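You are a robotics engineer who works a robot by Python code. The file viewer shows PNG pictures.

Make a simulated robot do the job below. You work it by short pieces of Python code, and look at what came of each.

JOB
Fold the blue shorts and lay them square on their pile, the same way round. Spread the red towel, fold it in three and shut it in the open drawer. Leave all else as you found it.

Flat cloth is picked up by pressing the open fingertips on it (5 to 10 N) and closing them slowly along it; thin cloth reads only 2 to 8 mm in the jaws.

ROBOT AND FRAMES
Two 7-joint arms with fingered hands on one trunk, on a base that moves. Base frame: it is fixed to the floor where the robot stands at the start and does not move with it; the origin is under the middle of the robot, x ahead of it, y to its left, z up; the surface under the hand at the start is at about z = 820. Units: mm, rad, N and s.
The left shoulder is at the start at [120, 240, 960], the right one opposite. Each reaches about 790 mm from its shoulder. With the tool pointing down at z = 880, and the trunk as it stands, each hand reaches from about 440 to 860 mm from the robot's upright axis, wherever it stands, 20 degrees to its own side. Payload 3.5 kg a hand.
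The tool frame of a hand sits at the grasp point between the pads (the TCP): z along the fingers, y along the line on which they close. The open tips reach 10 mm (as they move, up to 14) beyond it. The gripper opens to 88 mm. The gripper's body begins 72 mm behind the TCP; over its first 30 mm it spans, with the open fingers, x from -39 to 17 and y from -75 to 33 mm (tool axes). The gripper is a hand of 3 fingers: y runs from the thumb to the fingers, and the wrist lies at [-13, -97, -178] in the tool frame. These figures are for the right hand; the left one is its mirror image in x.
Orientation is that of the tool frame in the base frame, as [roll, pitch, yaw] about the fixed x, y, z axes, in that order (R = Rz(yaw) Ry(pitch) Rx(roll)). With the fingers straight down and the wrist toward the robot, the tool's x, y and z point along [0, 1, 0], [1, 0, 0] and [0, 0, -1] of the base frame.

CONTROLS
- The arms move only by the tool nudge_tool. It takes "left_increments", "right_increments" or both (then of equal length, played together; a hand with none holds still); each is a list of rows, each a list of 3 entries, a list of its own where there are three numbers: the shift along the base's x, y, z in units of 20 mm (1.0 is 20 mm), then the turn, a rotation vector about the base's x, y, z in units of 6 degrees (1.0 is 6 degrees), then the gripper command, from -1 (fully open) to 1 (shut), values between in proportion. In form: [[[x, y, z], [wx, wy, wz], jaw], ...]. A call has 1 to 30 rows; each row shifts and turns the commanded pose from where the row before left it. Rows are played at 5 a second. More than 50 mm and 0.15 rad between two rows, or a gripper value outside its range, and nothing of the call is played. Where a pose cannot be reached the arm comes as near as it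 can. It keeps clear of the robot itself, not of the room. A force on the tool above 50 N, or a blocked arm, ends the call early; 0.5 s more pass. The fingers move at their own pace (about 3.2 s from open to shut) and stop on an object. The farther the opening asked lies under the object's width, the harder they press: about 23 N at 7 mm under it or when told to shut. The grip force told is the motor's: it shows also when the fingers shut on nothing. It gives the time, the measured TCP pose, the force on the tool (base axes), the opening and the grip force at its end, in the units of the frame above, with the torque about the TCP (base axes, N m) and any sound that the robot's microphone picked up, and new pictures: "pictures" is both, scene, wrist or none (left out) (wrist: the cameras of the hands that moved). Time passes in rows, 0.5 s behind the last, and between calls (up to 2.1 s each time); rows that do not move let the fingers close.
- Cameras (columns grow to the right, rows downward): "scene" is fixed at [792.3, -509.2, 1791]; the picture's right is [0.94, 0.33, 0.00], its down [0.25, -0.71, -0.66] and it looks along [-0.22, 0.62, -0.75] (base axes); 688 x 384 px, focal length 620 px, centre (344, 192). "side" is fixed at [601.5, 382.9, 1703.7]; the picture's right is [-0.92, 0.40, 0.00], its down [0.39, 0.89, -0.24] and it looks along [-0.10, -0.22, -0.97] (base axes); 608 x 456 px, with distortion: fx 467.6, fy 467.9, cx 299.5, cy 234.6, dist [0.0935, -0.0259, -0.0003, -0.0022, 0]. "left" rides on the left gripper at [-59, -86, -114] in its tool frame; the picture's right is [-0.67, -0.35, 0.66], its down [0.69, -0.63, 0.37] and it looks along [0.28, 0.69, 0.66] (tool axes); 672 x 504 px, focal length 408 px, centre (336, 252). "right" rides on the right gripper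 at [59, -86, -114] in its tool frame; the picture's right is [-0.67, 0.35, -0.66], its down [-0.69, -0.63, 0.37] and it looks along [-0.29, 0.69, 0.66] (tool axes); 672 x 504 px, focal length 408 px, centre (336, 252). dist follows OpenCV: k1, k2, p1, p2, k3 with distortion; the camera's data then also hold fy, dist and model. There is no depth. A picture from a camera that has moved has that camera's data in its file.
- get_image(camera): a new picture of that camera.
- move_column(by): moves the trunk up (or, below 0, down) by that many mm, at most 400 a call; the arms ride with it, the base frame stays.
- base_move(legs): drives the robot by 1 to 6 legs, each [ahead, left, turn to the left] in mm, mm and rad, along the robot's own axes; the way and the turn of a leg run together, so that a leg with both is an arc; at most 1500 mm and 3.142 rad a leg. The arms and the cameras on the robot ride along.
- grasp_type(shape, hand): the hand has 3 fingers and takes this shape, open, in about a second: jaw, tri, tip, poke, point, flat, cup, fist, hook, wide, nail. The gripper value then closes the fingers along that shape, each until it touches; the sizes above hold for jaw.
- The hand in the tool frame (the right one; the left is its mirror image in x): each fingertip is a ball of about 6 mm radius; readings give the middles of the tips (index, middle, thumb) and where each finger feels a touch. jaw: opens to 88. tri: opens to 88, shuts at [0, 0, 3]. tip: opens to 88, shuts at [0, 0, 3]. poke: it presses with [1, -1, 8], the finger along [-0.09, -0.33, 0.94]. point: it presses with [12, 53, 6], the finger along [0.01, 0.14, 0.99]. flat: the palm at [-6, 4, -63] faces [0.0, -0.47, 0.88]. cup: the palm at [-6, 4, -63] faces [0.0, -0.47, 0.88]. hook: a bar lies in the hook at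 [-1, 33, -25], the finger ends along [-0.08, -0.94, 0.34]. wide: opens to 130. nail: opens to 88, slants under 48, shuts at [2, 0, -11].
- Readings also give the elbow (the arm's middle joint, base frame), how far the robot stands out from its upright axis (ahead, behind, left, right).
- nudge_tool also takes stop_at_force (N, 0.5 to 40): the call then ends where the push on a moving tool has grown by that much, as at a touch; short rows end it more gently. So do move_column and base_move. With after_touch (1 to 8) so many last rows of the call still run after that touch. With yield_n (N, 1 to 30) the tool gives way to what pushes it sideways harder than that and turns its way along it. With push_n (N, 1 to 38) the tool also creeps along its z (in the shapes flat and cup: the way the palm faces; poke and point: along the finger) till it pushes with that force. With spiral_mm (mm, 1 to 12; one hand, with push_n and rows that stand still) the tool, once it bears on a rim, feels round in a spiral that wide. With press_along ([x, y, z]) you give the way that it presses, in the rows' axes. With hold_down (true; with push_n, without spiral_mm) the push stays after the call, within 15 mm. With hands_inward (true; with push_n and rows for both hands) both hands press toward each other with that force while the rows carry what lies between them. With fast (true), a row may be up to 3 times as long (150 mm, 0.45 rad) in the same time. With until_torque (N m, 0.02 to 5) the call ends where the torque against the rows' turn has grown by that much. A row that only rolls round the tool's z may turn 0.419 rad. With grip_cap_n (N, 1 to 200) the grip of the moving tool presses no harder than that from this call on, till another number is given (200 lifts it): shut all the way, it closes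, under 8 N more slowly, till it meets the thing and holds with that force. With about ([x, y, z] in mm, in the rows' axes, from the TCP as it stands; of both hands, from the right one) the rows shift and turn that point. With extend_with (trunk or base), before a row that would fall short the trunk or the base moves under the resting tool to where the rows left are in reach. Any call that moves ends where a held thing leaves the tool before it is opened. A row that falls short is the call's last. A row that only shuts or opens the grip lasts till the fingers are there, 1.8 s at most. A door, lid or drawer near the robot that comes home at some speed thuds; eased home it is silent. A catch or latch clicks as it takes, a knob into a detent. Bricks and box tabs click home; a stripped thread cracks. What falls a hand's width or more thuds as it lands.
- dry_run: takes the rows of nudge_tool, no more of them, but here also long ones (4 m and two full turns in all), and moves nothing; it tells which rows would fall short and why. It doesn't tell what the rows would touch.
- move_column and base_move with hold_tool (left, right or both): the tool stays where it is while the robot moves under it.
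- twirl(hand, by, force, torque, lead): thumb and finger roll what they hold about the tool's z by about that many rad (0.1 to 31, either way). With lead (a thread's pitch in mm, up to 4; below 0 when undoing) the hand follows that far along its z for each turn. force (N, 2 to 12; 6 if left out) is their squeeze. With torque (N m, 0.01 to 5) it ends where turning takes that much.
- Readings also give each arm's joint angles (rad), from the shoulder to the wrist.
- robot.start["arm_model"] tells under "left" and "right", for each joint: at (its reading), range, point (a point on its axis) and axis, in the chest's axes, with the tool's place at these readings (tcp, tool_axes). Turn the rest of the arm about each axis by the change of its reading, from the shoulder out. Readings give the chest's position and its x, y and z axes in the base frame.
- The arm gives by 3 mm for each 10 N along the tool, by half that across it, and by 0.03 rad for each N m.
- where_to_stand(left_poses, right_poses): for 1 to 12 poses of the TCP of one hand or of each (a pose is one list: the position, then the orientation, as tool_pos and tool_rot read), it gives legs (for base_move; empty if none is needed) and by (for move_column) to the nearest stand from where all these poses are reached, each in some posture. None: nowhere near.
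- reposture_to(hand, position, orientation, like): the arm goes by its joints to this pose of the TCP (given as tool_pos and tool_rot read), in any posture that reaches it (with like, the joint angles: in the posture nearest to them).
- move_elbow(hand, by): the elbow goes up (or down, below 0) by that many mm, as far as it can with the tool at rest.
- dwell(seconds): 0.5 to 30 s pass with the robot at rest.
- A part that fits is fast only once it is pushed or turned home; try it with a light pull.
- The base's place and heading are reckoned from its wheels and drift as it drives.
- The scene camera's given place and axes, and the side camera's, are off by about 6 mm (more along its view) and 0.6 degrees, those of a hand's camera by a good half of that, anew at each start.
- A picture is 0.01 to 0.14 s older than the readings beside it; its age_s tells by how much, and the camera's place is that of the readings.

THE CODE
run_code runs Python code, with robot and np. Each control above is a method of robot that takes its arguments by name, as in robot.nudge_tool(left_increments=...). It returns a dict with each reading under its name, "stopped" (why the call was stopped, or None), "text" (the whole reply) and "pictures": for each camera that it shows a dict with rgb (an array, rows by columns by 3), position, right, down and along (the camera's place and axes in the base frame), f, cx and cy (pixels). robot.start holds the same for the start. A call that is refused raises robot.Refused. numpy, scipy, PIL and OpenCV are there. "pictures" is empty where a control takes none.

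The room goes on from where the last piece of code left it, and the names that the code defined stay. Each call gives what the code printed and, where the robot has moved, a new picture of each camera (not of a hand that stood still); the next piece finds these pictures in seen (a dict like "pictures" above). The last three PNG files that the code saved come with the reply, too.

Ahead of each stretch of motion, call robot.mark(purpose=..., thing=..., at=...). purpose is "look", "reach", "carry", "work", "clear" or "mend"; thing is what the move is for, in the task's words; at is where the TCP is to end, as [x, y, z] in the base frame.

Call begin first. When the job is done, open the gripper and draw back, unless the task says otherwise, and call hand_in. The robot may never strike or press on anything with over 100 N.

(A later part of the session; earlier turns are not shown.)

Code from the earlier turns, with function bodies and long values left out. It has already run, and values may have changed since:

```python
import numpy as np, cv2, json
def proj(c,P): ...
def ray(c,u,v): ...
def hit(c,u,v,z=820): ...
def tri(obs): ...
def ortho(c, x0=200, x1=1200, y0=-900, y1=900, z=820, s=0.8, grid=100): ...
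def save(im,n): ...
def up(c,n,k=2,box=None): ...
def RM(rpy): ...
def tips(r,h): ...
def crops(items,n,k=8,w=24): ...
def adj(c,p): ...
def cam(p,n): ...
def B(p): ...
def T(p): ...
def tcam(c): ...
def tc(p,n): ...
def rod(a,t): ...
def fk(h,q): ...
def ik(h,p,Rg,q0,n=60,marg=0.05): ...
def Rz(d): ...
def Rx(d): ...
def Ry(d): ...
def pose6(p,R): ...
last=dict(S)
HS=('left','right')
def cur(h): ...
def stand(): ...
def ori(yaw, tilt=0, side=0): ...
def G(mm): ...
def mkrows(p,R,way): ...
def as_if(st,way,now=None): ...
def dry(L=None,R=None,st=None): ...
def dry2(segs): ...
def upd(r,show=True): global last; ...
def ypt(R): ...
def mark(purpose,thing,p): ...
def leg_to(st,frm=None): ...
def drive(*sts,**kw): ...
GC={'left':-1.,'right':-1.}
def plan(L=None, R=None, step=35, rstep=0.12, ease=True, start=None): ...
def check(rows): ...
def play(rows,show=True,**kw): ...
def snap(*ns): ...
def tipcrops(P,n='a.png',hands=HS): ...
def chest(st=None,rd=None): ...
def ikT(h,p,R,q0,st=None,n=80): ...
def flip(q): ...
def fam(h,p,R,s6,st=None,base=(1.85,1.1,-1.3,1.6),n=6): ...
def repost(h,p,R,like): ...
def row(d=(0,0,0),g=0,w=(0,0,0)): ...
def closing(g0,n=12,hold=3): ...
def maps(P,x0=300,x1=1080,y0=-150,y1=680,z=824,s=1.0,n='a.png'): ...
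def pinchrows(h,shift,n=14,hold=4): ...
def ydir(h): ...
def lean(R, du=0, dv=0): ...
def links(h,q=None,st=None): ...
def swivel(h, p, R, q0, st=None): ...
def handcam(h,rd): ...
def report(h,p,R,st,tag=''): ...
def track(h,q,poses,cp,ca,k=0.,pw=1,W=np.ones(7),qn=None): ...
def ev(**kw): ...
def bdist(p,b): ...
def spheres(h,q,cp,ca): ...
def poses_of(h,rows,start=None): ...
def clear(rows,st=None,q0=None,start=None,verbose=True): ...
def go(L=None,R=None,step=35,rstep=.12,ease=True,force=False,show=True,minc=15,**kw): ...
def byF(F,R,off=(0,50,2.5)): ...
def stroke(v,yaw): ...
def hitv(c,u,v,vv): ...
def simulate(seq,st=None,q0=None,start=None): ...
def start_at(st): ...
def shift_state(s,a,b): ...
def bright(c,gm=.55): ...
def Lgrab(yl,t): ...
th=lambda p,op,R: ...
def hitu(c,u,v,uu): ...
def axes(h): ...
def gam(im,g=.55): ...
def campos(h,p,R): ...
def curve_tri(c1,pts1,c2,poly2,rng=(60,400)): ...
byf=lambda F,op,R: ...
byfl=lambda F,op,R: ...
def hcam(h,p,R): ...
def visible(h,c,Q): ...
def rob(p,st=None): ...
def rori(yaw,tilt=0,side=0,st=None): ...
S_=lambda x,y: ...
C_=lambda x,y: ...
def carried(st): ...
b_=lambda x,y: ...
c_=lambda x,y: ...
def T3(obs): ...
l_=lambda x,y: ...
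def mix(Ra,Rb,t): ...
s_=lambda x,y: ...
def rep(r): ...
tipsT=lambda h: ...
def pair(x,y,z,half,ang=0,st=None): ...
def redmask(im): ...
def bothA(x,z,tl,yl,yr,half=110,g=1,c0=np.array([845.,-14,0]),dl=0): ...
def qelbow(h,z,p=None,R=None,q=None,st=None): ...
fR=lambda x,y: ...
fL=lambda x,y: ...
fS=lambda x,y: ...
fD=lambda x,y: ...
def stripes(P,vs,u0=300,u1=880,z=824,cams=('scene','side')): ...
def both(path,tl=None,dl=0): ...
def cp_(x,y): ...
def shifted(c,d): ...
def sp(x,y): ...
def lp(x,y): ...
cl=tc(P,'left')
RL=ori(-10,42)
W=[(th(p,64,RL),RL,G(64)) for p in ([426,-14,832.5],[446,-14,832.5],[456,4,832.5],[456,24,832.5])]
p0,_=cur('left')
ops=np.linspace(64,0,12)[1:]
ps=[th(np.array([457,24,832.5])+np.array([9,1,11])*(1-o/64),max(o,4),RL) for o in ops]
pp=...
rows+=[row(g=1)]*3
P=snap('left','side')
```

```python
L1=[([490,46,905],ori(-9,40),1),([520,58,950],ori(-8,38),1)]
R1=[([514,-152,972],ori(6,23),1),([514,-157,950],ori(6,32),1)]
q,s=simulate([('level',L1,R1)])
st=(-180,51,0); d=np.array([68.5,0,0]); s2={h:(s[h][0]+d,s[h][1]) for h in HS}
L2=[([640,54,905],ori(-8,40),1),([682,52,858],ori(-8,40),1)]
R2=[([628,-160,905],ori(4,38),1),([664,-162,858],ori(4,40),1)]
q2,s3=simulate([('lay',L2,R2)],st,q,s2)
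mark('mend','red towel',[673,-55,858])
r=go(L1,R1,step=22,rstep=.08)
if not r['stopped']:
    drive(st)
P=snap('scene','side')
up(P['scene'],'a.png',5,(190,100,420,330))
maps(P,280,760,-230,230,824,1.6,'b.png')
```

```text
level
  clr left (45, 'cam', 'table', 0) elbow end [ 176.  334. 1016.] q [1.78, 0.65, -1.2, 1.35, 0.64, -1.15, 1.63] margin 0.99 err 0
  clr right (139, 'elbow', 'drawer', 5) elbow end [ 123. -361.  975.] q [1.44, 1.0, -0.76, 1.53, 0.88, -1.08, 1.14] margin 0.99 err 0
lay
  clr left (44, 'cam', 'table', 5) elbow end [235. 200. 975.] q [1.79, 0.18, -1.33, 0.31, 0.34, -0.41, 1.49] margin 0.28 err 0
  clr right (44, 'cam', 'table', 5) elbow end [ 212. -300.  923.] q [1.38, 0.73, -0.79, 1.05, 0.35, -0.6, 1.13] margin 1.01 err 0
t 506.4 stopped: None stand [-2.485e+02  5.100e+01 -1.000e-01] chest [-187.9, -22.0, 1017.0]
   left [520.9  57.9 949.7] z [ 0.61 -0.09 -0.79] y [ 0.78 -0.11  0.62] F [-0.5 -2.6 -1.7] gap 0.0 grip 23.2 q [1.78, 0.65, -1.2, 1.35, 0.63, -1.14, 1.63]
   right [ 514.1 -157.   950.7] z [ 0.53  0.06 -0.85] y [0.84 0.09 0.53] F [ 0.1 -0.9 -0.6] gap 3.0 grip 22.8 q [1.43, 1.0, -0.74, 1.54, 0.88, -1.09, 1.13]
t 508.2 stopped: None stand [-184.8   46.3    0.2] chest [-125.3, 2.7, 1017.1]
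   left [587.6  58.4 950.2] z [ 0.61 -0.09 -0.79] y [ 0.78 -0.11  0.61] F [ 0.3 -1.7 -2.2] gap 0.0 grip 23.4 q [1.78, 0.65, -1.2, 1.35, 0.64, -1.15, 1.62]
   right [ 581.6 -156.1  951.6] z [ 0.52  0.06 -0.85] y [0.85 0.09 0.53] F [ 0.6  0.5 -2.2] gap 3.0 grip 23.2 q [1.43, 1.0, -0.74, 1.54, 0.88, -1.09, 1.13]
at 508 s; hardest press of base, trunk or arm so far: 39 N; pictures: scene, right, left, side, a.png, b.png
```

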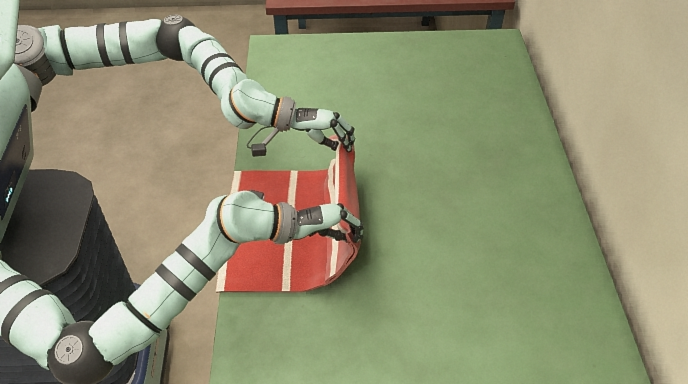

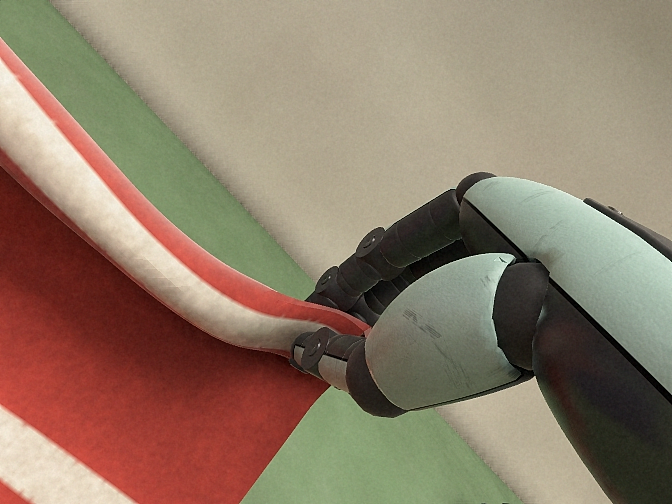

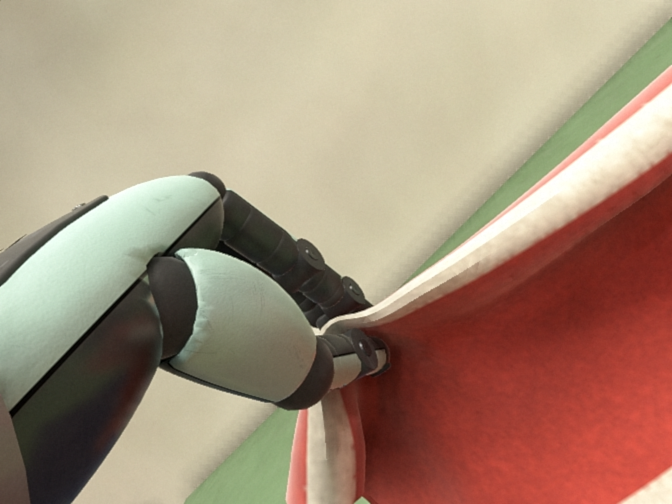

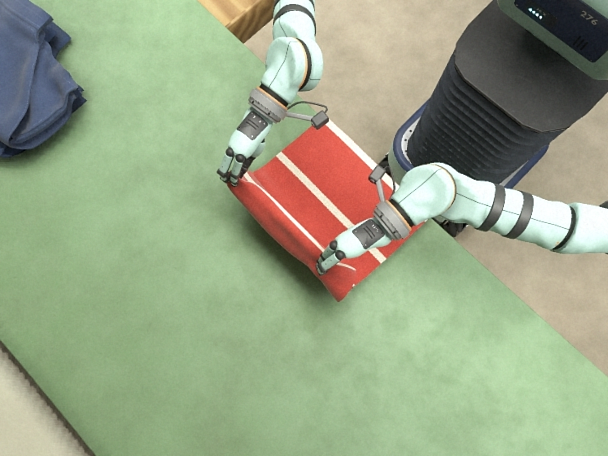

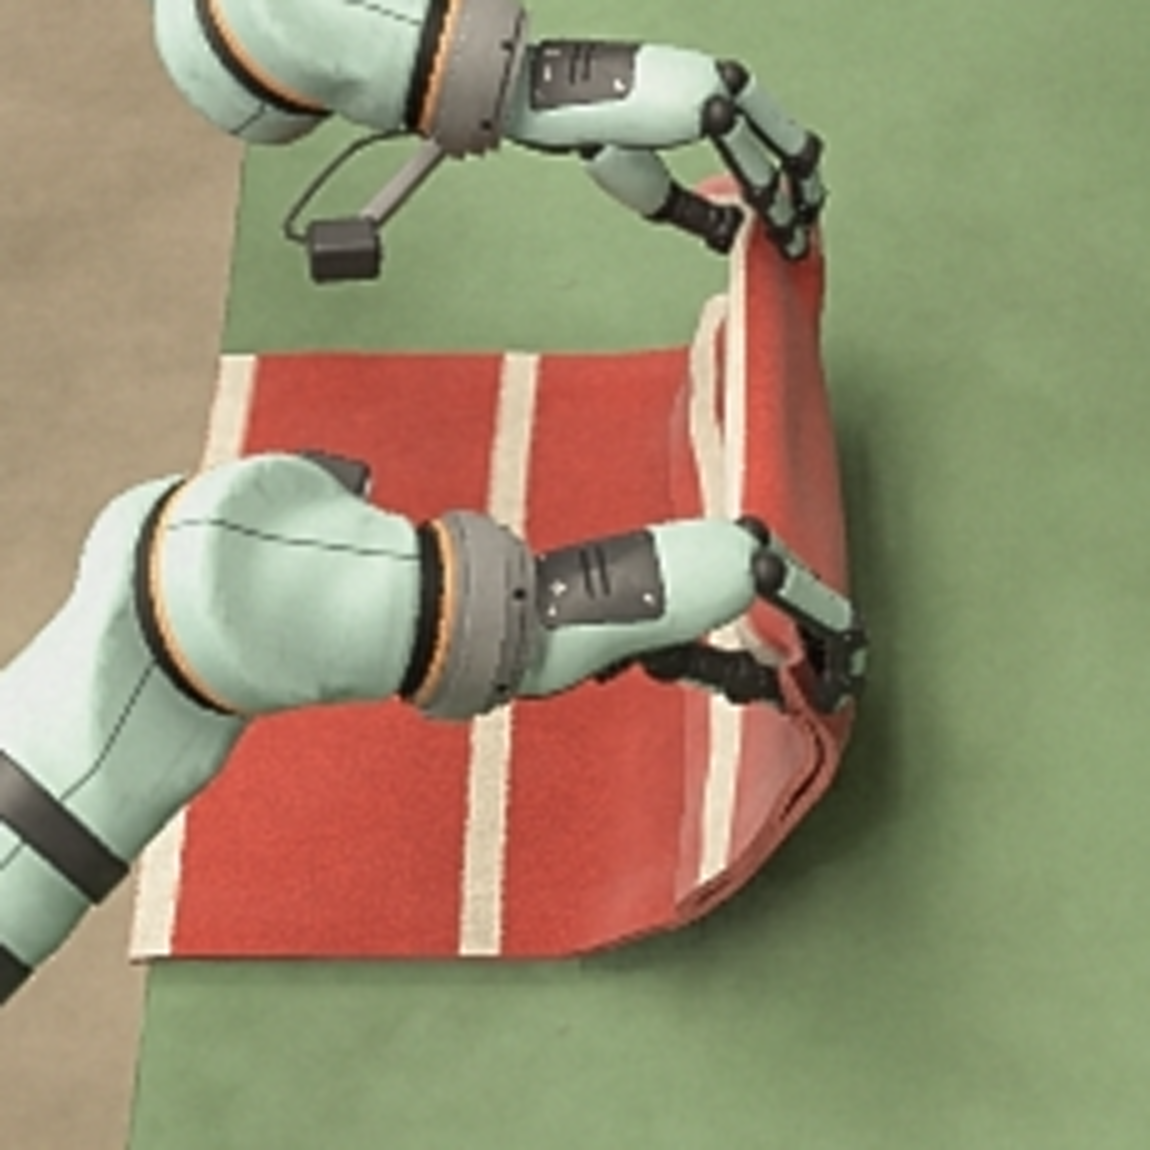

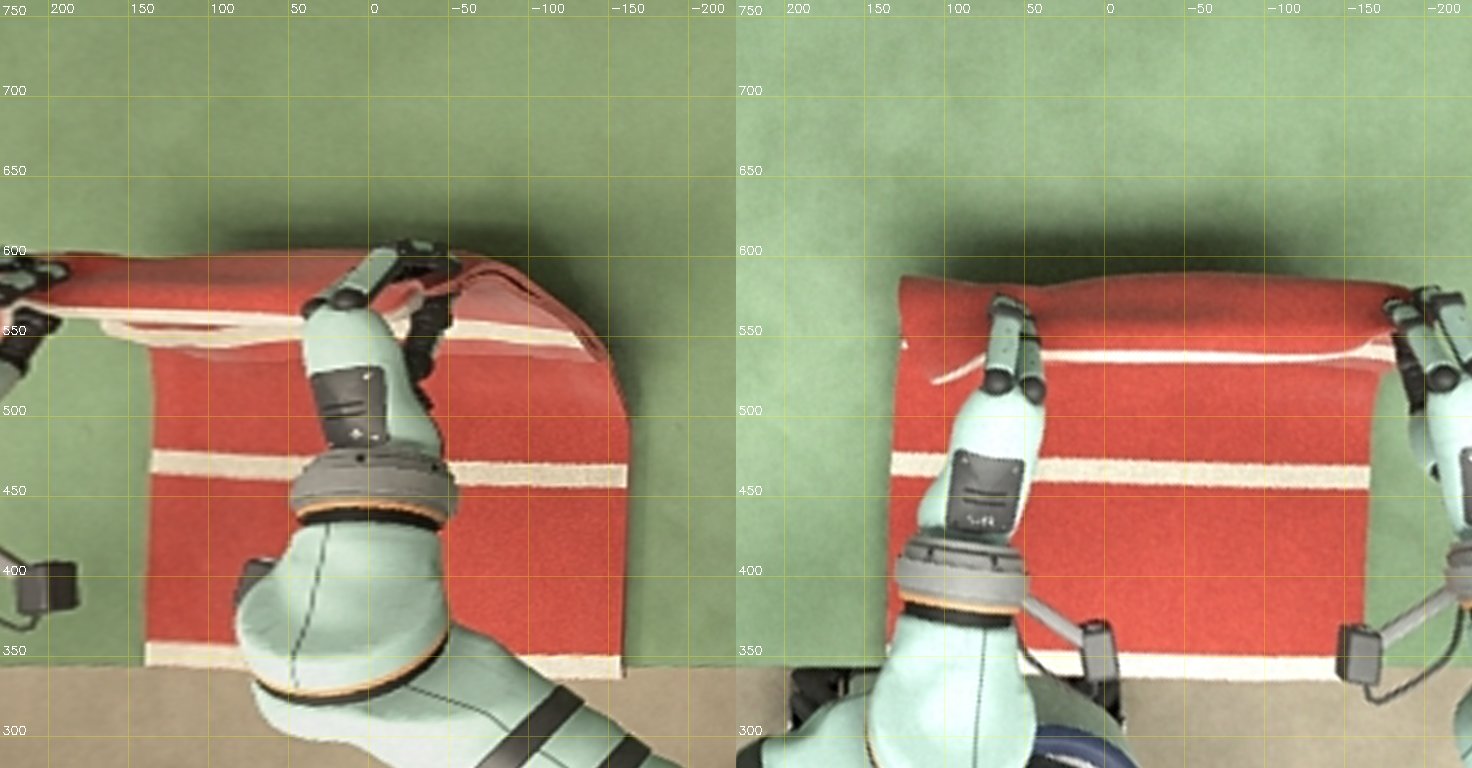

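```python
L2=[([634,57,905],ori(-8,39),1),([672,56,858],ori(-8,40),1)]
R2=[([628,-157,905],ori(4,37),1),([664,-158,858],ori(4,39),1)]
q,s=simulate([('lay',L2,R2)])
mark('mend','red towel',[668,-51,858])
r=go(L2,R2,step=22,rstep=.08)
P=snap('scene','side')
maps(P,280,760,-230,230,824,1.6,'b.png')
up(P['scene'],'a.png',5,(200,100,450,330))
```

```text
lay
  clr left (44, 'cam', 'table', 5) elbow end [241. 237. 973.] q [1.75, 0.3, -1.3, 0.57, 0.3, -0.56, 1.58] margin 0.53 err 0
  clr right (46, 'cam', 'table', 5) elbow end [ 214. -296.  926.] q [1.39, 0.72, -0.79, 1.03, 0.39, -0.61, 1.11] margin 1.00 err 0
t 510.2 stopped: None stand [-185.    46.4    0.2] chest [-124.9, 2.9, 1017.0]
   left [672.3  55.3 857.6] z [ 0.63 -0.09 -0.77] y [ 0.76 -0.11  0.64] F [-0.6 -1.6 -1. ] gap 0.0 grip 23.0 q [1.74, 0.31, -1.27, 0.59, 0.3, -0.58, 1.56]
   right [ 664.3 -157.8  857.6] z [ 0.63  0.04 -0.78] y [0.78 0.06 0.63] F [ 0.5 -0.2  0.3] gap 3.0 grip 22.9 q [1.39, 0.72, -0.77, 1.04, 0.39, -0.61, 1.09]
at 510 s; hardest press of base, trunk or arm so far: 39 N; pictures: scene, right, left, side, b.png, a.png
```

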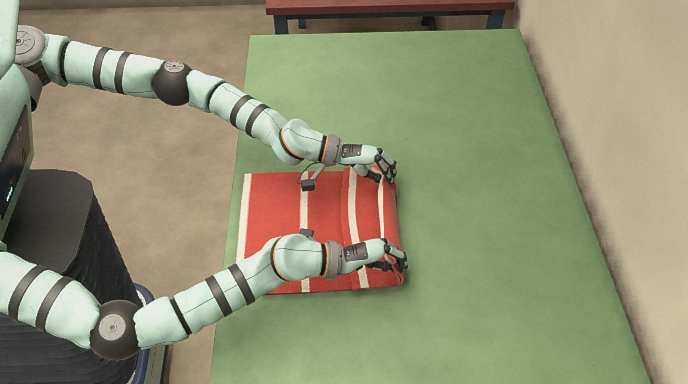

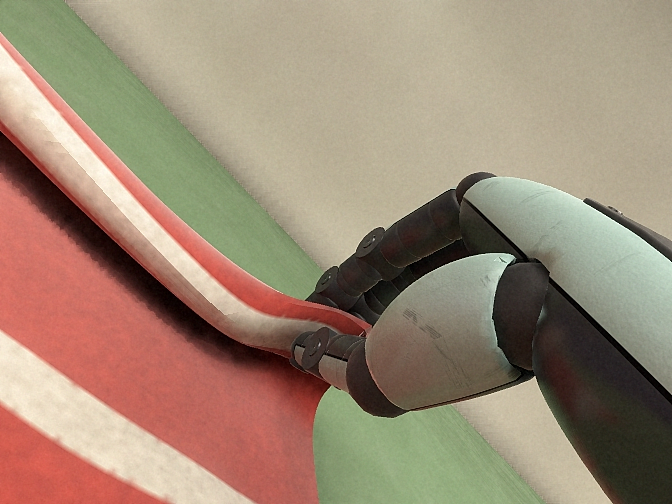

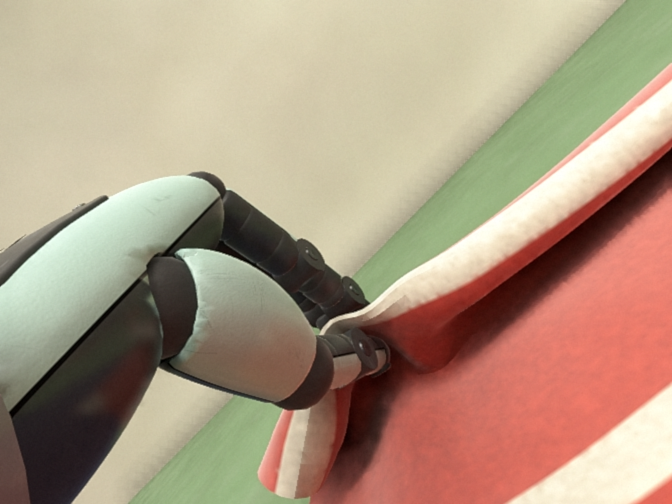

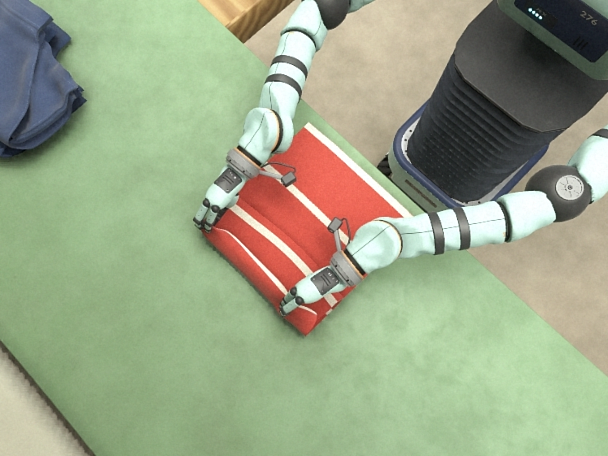

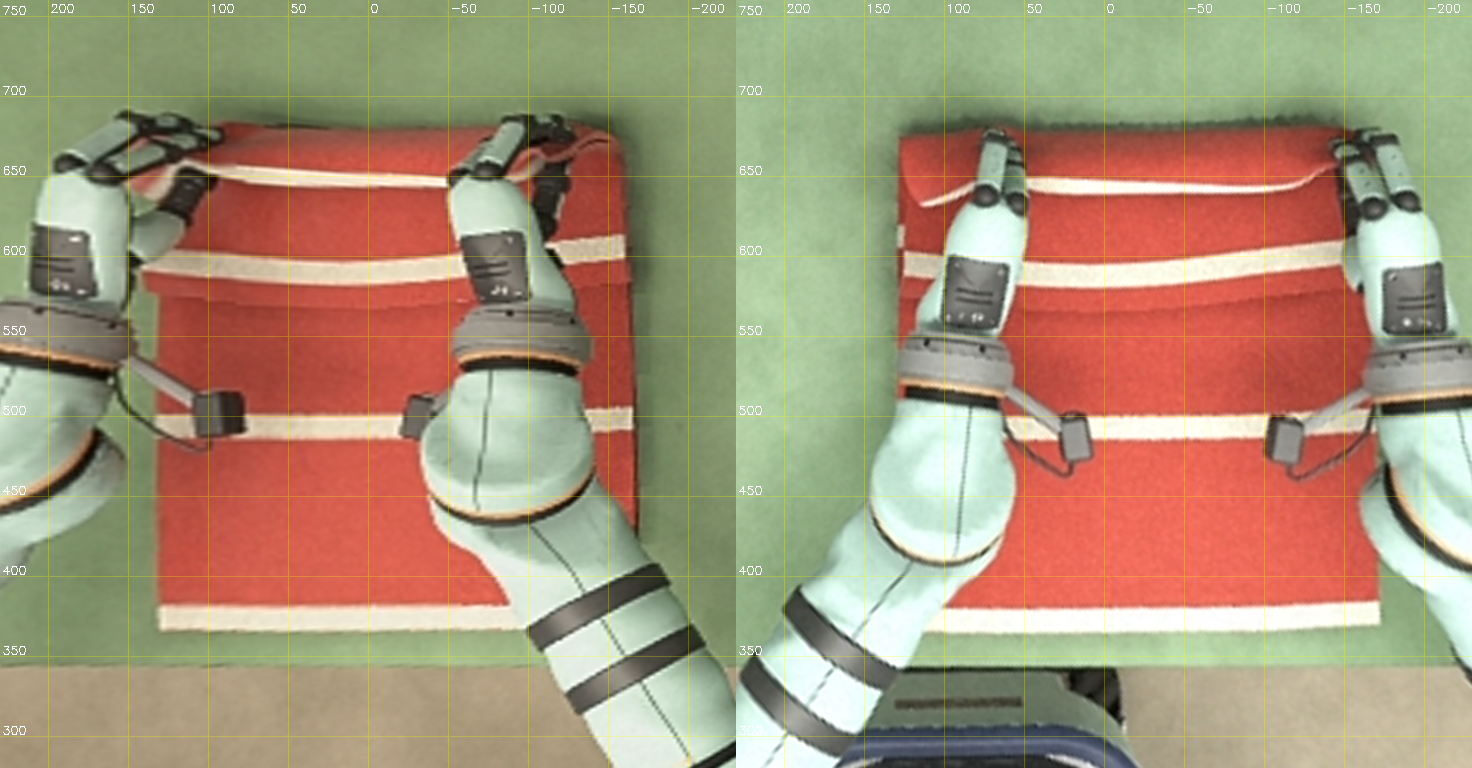

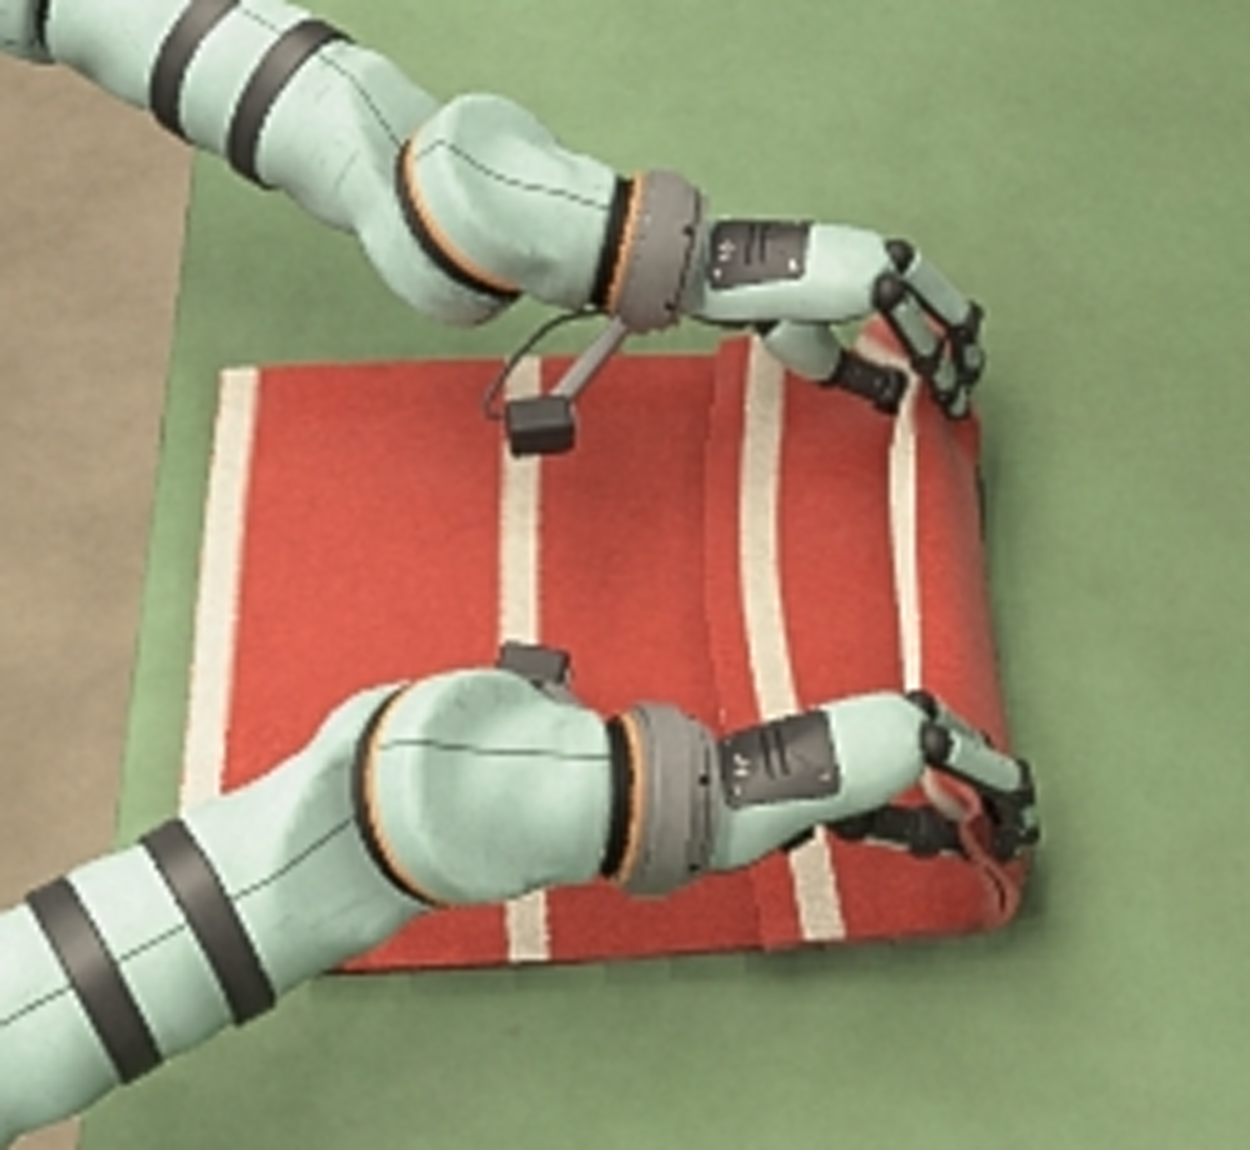

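```python
tl,tr=tipsT('left')[2],tipsT('right')[2]; print(tl,tr)
Ra,Rb=cur('left')[1],cur('right')[1]
L=[(th(tl+[-3,0,1],16,Ra),Ra,G(20)),(th(tl+[-28,3,6],36,ori(-7,35)),ori(-7,35),G(40)),([590,80,890],ori(-4,17),G(48)),([533,96,862],ori(0,0),G(48))]
R=[(th(tr+[-3,0,1],16,Rb),Rb,G(20)),(th(tr+[-28,0,6],36,ori(4,34)),ori(4,34),G(40)),([590,-154,890],ori(3,17),G(48)),([537,-152,862],ori(2,0),G(48))]
q,s=simulate([('rel',L,R)])
mark('reach','red towel',[535,-28,832])
r0=plan(L[:1],R[:1],step=4,ease=False)
s1={'left':(np.array(L[0][0]),L[0][1]),'right':(np.array(R[0][0]),R[0][1])}
g0=dict(GC); GC.update(left=G(20),right=G(20)); r1=plan(L[1:],R[1:],step=20,rstep=.09,start=s1); GC.update(g0)
rows={h:r0[h]+r1[h] for h in HS}; print(len(r0['left']),len(rows['left']),check(rows))
r=play(rows)
P=snap('scene','side','left','right')
maps(P,280,760,-230,230,824,1.6,'a.png')
save(np.hstack([ortho(tc(P,'left'),430,680,20,200,824,3,50),ortho(tc(P,'right'),430,680,-240,-60,824,3,50)]),'b.png')
print(tipsT('left'),tipsT('right'))
```

```text
[666.424814    55.40669496 850.12457552] [ 660.73756571 -157.57397283  853.35216173]
rel
  clr left (53, 'cam', 'table', 0) elbow end [ 245.  321. 1009.] q [1.76, 0.59, -1.11, 1.18, 1.4, -1.56, 1.44] margin 0.54 err 0
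  clr right (58, 'cam', 'table', 0) elbow end [ 211. -329.  979.] q [1.52, 0.9, -0.84, 1.34, 1.41, -1.54, 1.14] margin 0.99 err 0
3 13 (True, 'every row is in reach')
t 513.3 stopped: None stand [-185.    46.4    0.2] chest [-125.1, 2.9, 1017.4]
   left [532.8  97.1 861.6] z [ 0.01  0.01 -1.  ] y [ 1.   -0.    0.01] F [ 1.3 -2.1 -1. ] gap 46.5 grip 0.1 q [1.79, 0.61, -1.17, 1.2, 1.42, -1.53, 1.46]
   right [ 537.1 -152.9  861.8] z [ 0.01  0.   -1.  ] y [1.   0.03 0.01] F [ 1.4  1.8 -2.1] gap 46.9 grip 0.0 q [1.51, 0.9, -0.84, 1.36, 1.41, -1.54, 1.15]
[[562.9313911   91.78781761 858.76147157]
 [562.84348627 106.68962021 858.56512534]
 [502.53508445  98.22934626 858.7080737 ]] [[ 567.67780467 -147.33565734  859.07173892]
 [ 567.20290091 -161.45654549  859.56669774]
 [ 507.54368447 -153.76167082  859.13449741]]
at 513 s; hardest press of base, trunk or arm so far: 39 N; pictures: scene, right, left, side, a.png, b.png
```

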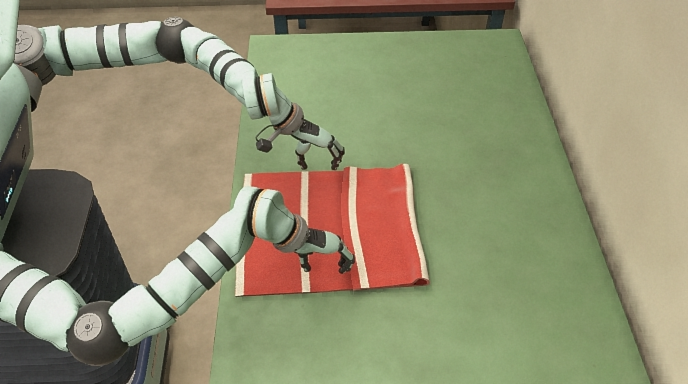

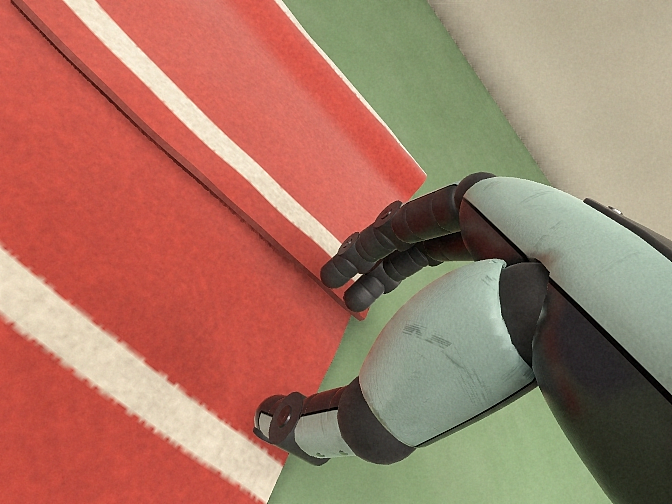

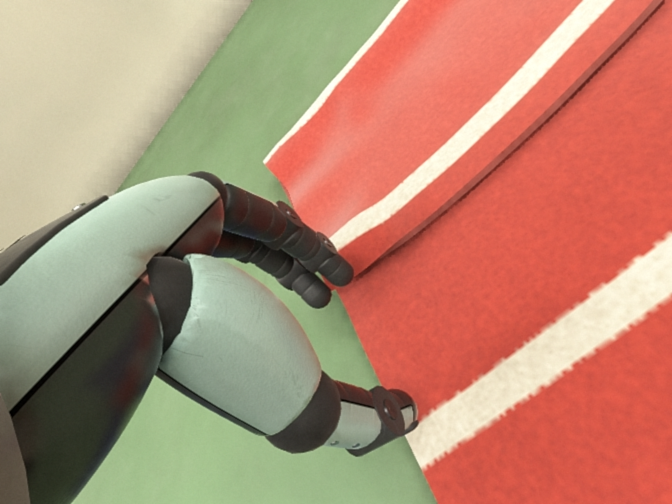

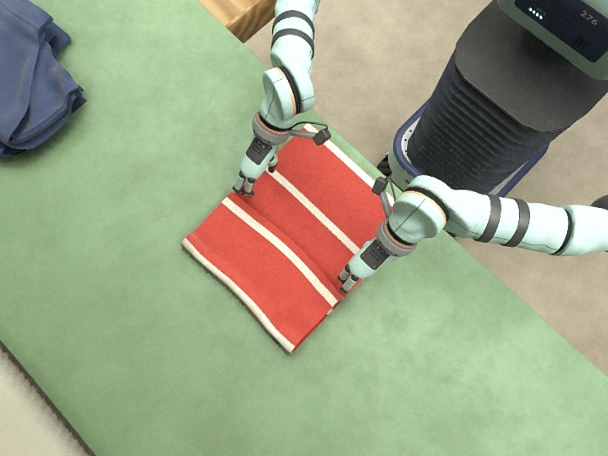

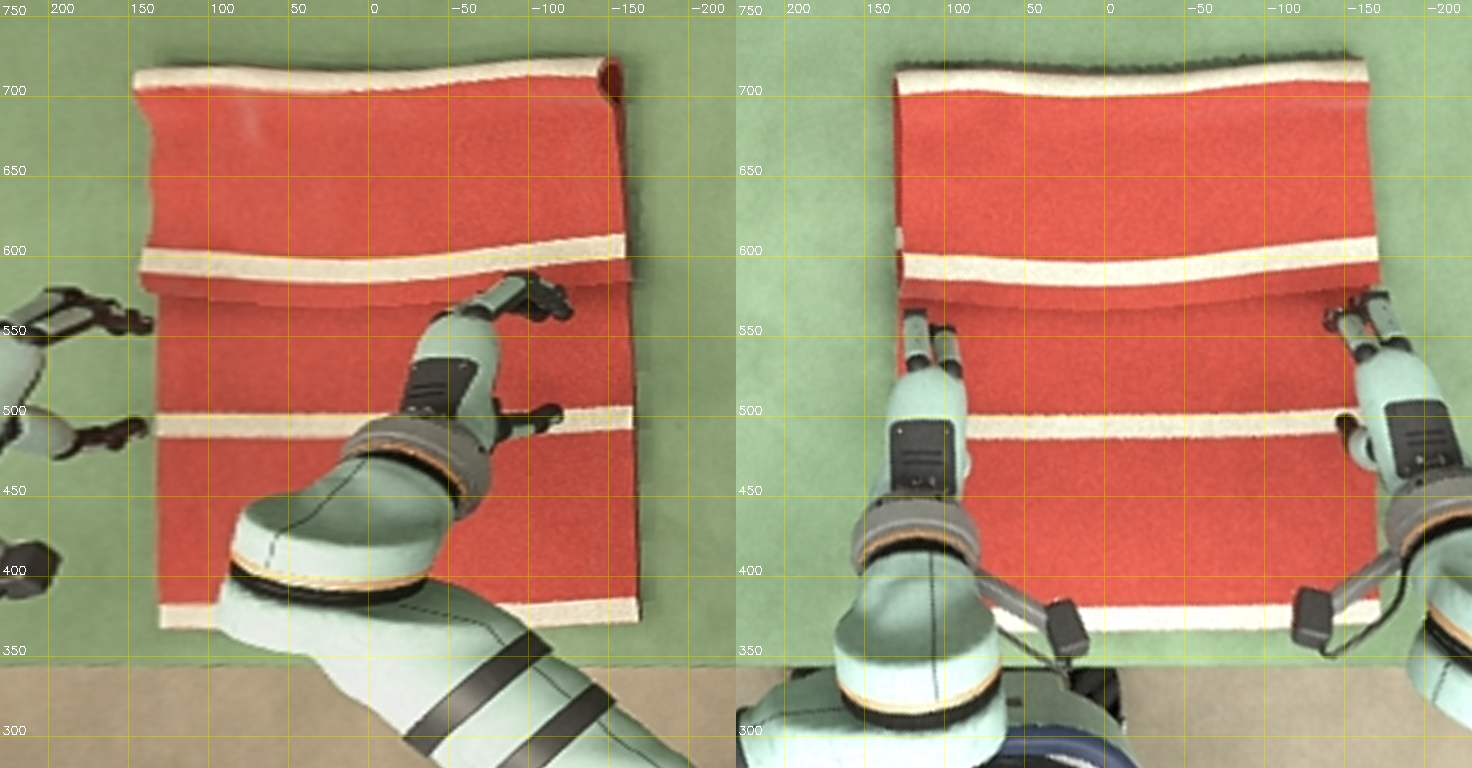

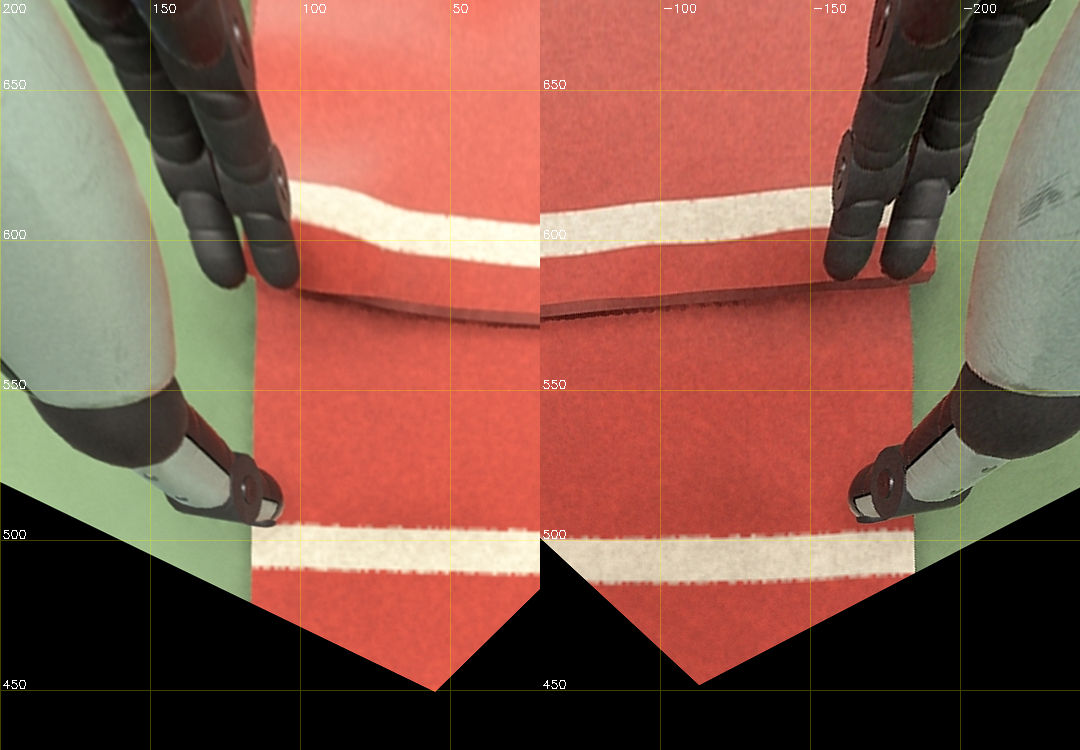

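```python
mark('reach','red towel',[534,-34,831])
r=go([([535,92,836],ori(0,0),G(50))],[([532.5,-160,837],ori(0,0),G(50))],step=12)
rows={h:[row(g=G(50))]*4+[row(g=x) for x in np.linspace(G(50),1,15)[1:]]+[row(g=1)]*4 for h in HS}
r=play(rows,push_n=8,press_along=[0,0,-1])
print(tipsT('left'),tipsT('right'))
P=snap('scene','side','left','right')
maps(P,280,760,-230,230,824,1.6,'a.png')
up(P['left'],'b.png',3,(230,200,560,504)); up(P['right'],'c.png',3,(110,200,440,504))
```

```text
t 514.7 stopped: None stand [-185.    46.4    0.2] chest [-125.1, 2.7, 1017.4]
   left [534.6  91.8 836.5] z [ 0. -0. -1.] y [ 1. -0.  0.] F [ 0.2 -0.2 -0.2] gap 48.8 grip 0.0 q [1.75, 0.58, -1.18, 1.18, 1.37, -1.48, 1.45]
   right [ 532.2 -159.8  837.3] z [-0.  0. -1.] y [ 1.  0. -0.] F [ 1.7  1.4 -1.4] gap 49.3 grip 0.1 q [1.46, 0.91, -0.85, 1.38, 1.37, -1.51, 1.18]
t 523.1 stopped: None stand [-185.    46.4    0.2] chest [-127.4, 2.2, 1017.6]
   left [534.6  92.3 830.2] z [ 0.01 -0.   -1.  ] y [1.   0.   0.01] F [0.6 3.1 9.2] gap 7.6 grip 23.0 q [1.74, 0.58, -1.18, 1.16, 1.35, -1.46, 1.45]
   right [ 532.  -159.5  832.7] z [ 0.  0. -1.] y [1. 0. 0.] F [ 0.2 -2.1  7.7] gap 7.0 grip 22.4 q [1.45, 0.91, -0.85, 1.38, 1.35, -1.49, 1.18]
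[[544.32521661  81.71013309 827.68610053]
 [542.81349273 102.61222933 828.5149936 ]
 [529.71506392  87.90966759 829.0858184 ]] [[ 539.98374064 -154.13088018  829.54467607]
 [ 540.69682967 -168.93529186  831.30277126]
 [ 526.67952789 -157.95610063  832.08546563]]
at 523 s; hardest press of base, trunk or arm so far: 39 N; pictures: scene, right, left, side, a.png, b.png, c.png
```

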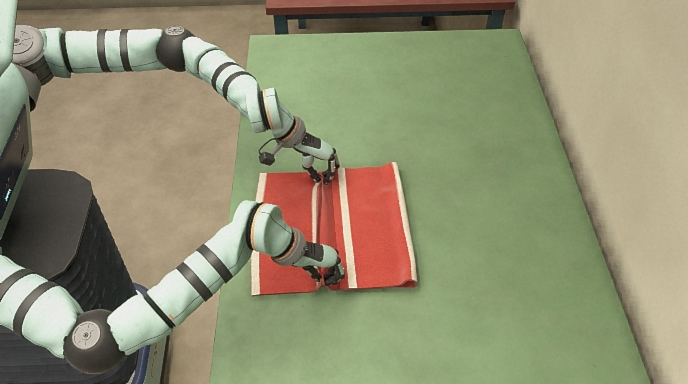

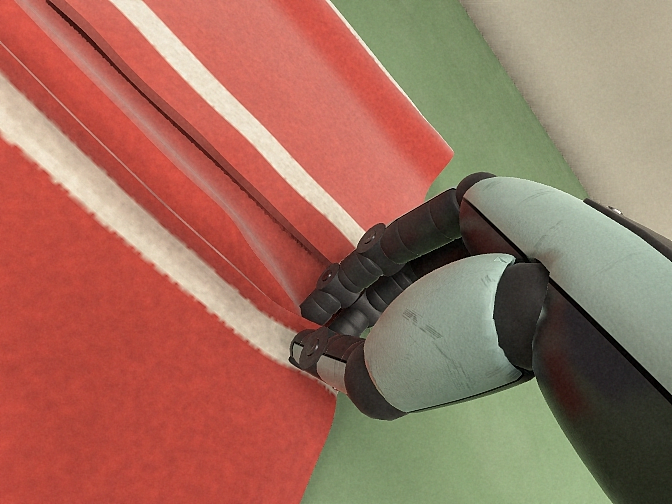

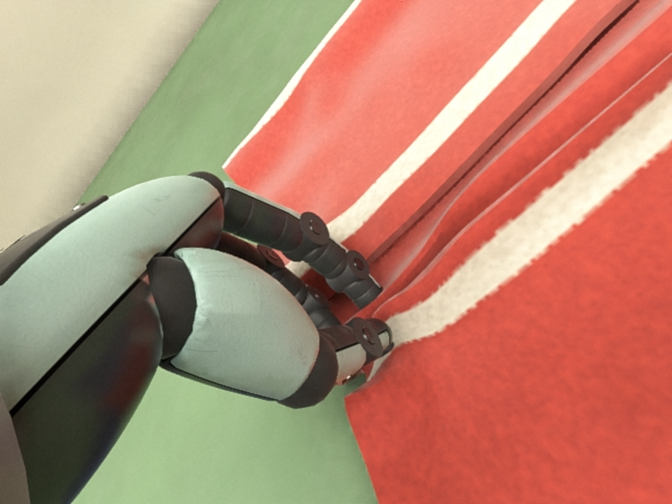

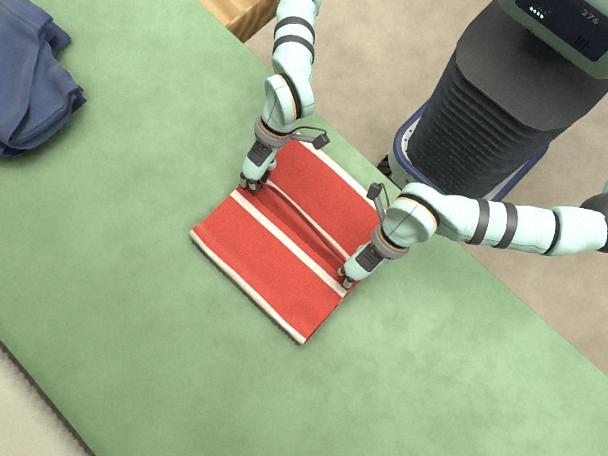

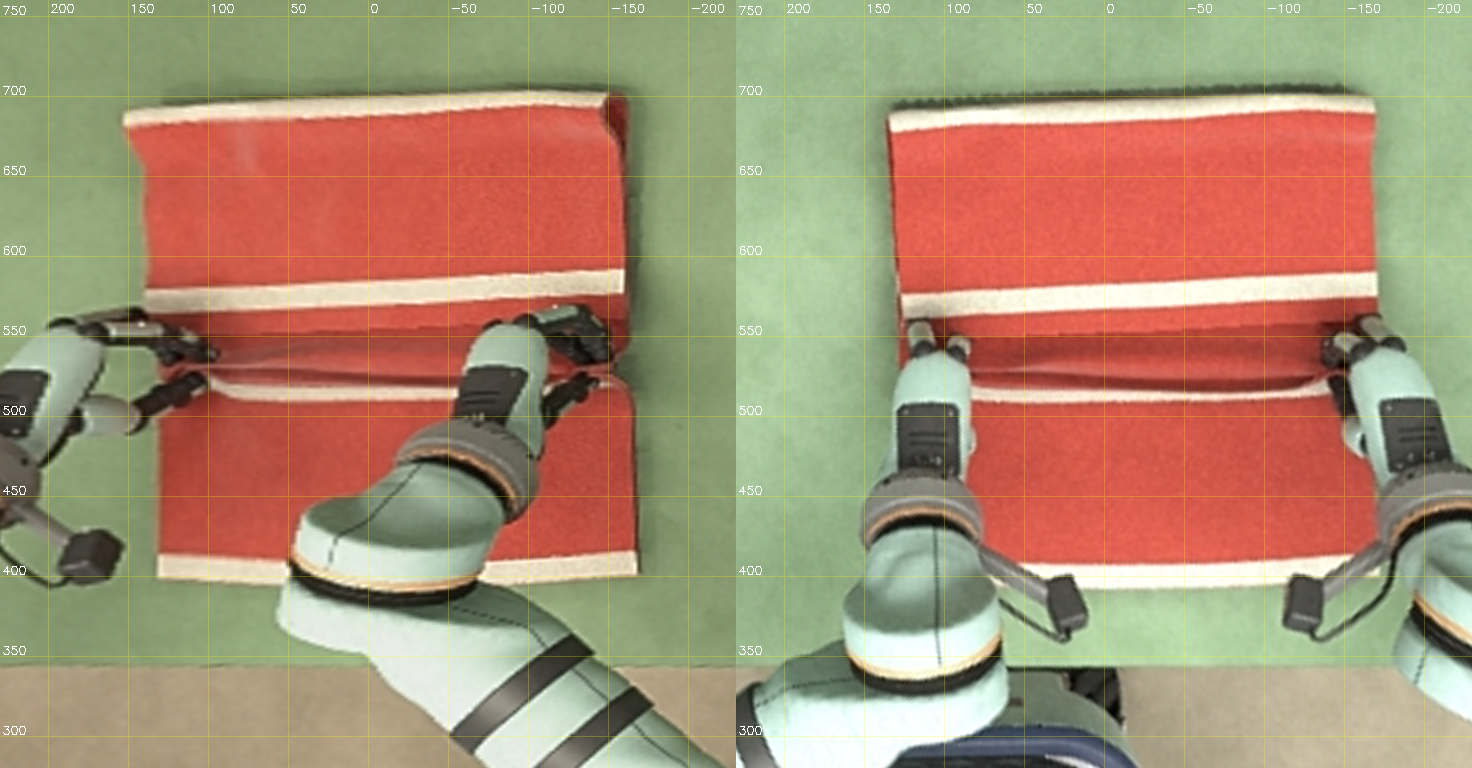

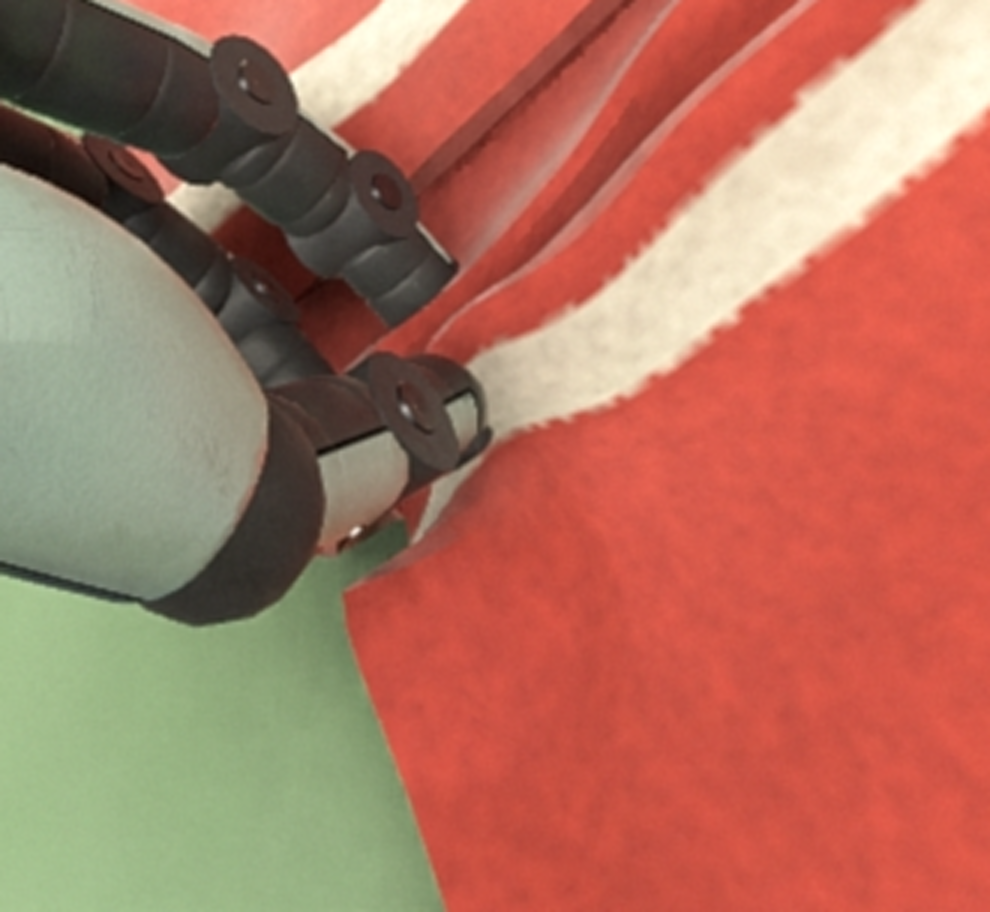

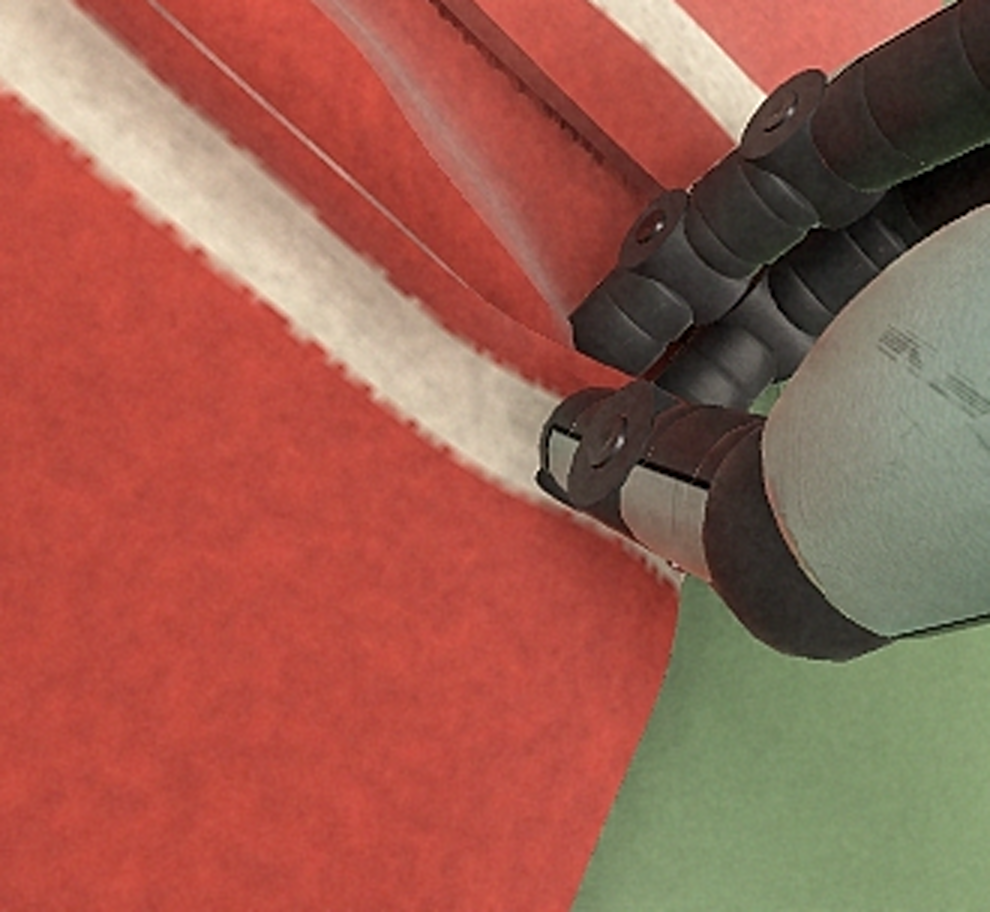

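```python
vL,vR=91,-158.5
def both(path,yl=0,yr=0,dl=2):
    L=[];R=[]
    for (u,z,t) in path:
        L.append(([u+dl,vL,z],ori(yl,t),1)); R.append(([u,vR,z],ori(yr,t),1))
    return L,R
lift=[(531,900,2),(505,985,6),(420,1110,12),(322,1176,16)]
drape=[(318,1095,14),(420,1040,12),(520,950,12),(585,885,14)]
fold=[(555,945,12),(490,972,8),(420,915,3),(356,848,0)]
q,s=simulate([('lift',*both(lift)),('drape',*both(drape)),('pull',*both([(620,880,16)])),('fold',*both(fold))])
print(check(plan(*both(lift),step=30)))
```

```text
lift
  clr left (106, 'cuff', 'table', 0) elbow end [ 162.  371. 1217.] q [2.45, 0.95, -1.12, 1.78, 2.13, -2.19, 2.1] margin 0.52 err 0
  clr right (108, 'cuff', 'table', 0) elbow end [ 117. -397. 1154.] q [2.14, 1.38, -0.79, 1.95, 2.19, -2.2, 1.8] margin 0.56 err 0
drape
  clr left (129, 'cam', 'table', 14) elbow end [ 245.  304. 1013.] q [1.79, 0.54, -1.15, 1.05, 1.12, -1.31, 1.39] margin 0.51 err 0
  clr right (125, 'fore1', 'table', 14) elbow end [ 211. -323.  979.] q [1.52, 0.87, -0.84, 1.28, 1.13, -1.29, 1.11] margin 0.33 err 0
pull
  clr left (120, 'cam', 'table', 3) elbow end [ 245.  269. 1012.] q [1.82, 0.43, -1.15, 0.78, 1.07, -1.13, 1.23] margin 0.74 err 0
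  clr right (118, 'fore1', 'table', 3) elbow end [ 223. -296.  979.] q [1.56, 0.78, -0.85, 1.07, 1.07, -1.15, 0.98] margin 1.03 err 0
fold
  clr left (118, 'cuff', 'table', 11) elbow end [ 226.  389. 1017.] q [1.72, 0.82, -1.2, 2.01, 1.55, -1.93, 2.16] margin 0.51 err 0
  clr right (119, 'cuff', 'table', 11) elbow end [ 128. -425.  997.] q [1.31, 1.29, -0.84, 2.2, 1.5, -1.72, 1.74] margin 0.31 err 0
(True, 'every row is in reach')
at 523 s; hardest press of base, trunk or arm so far: 39 N; pictures: scene, side
```

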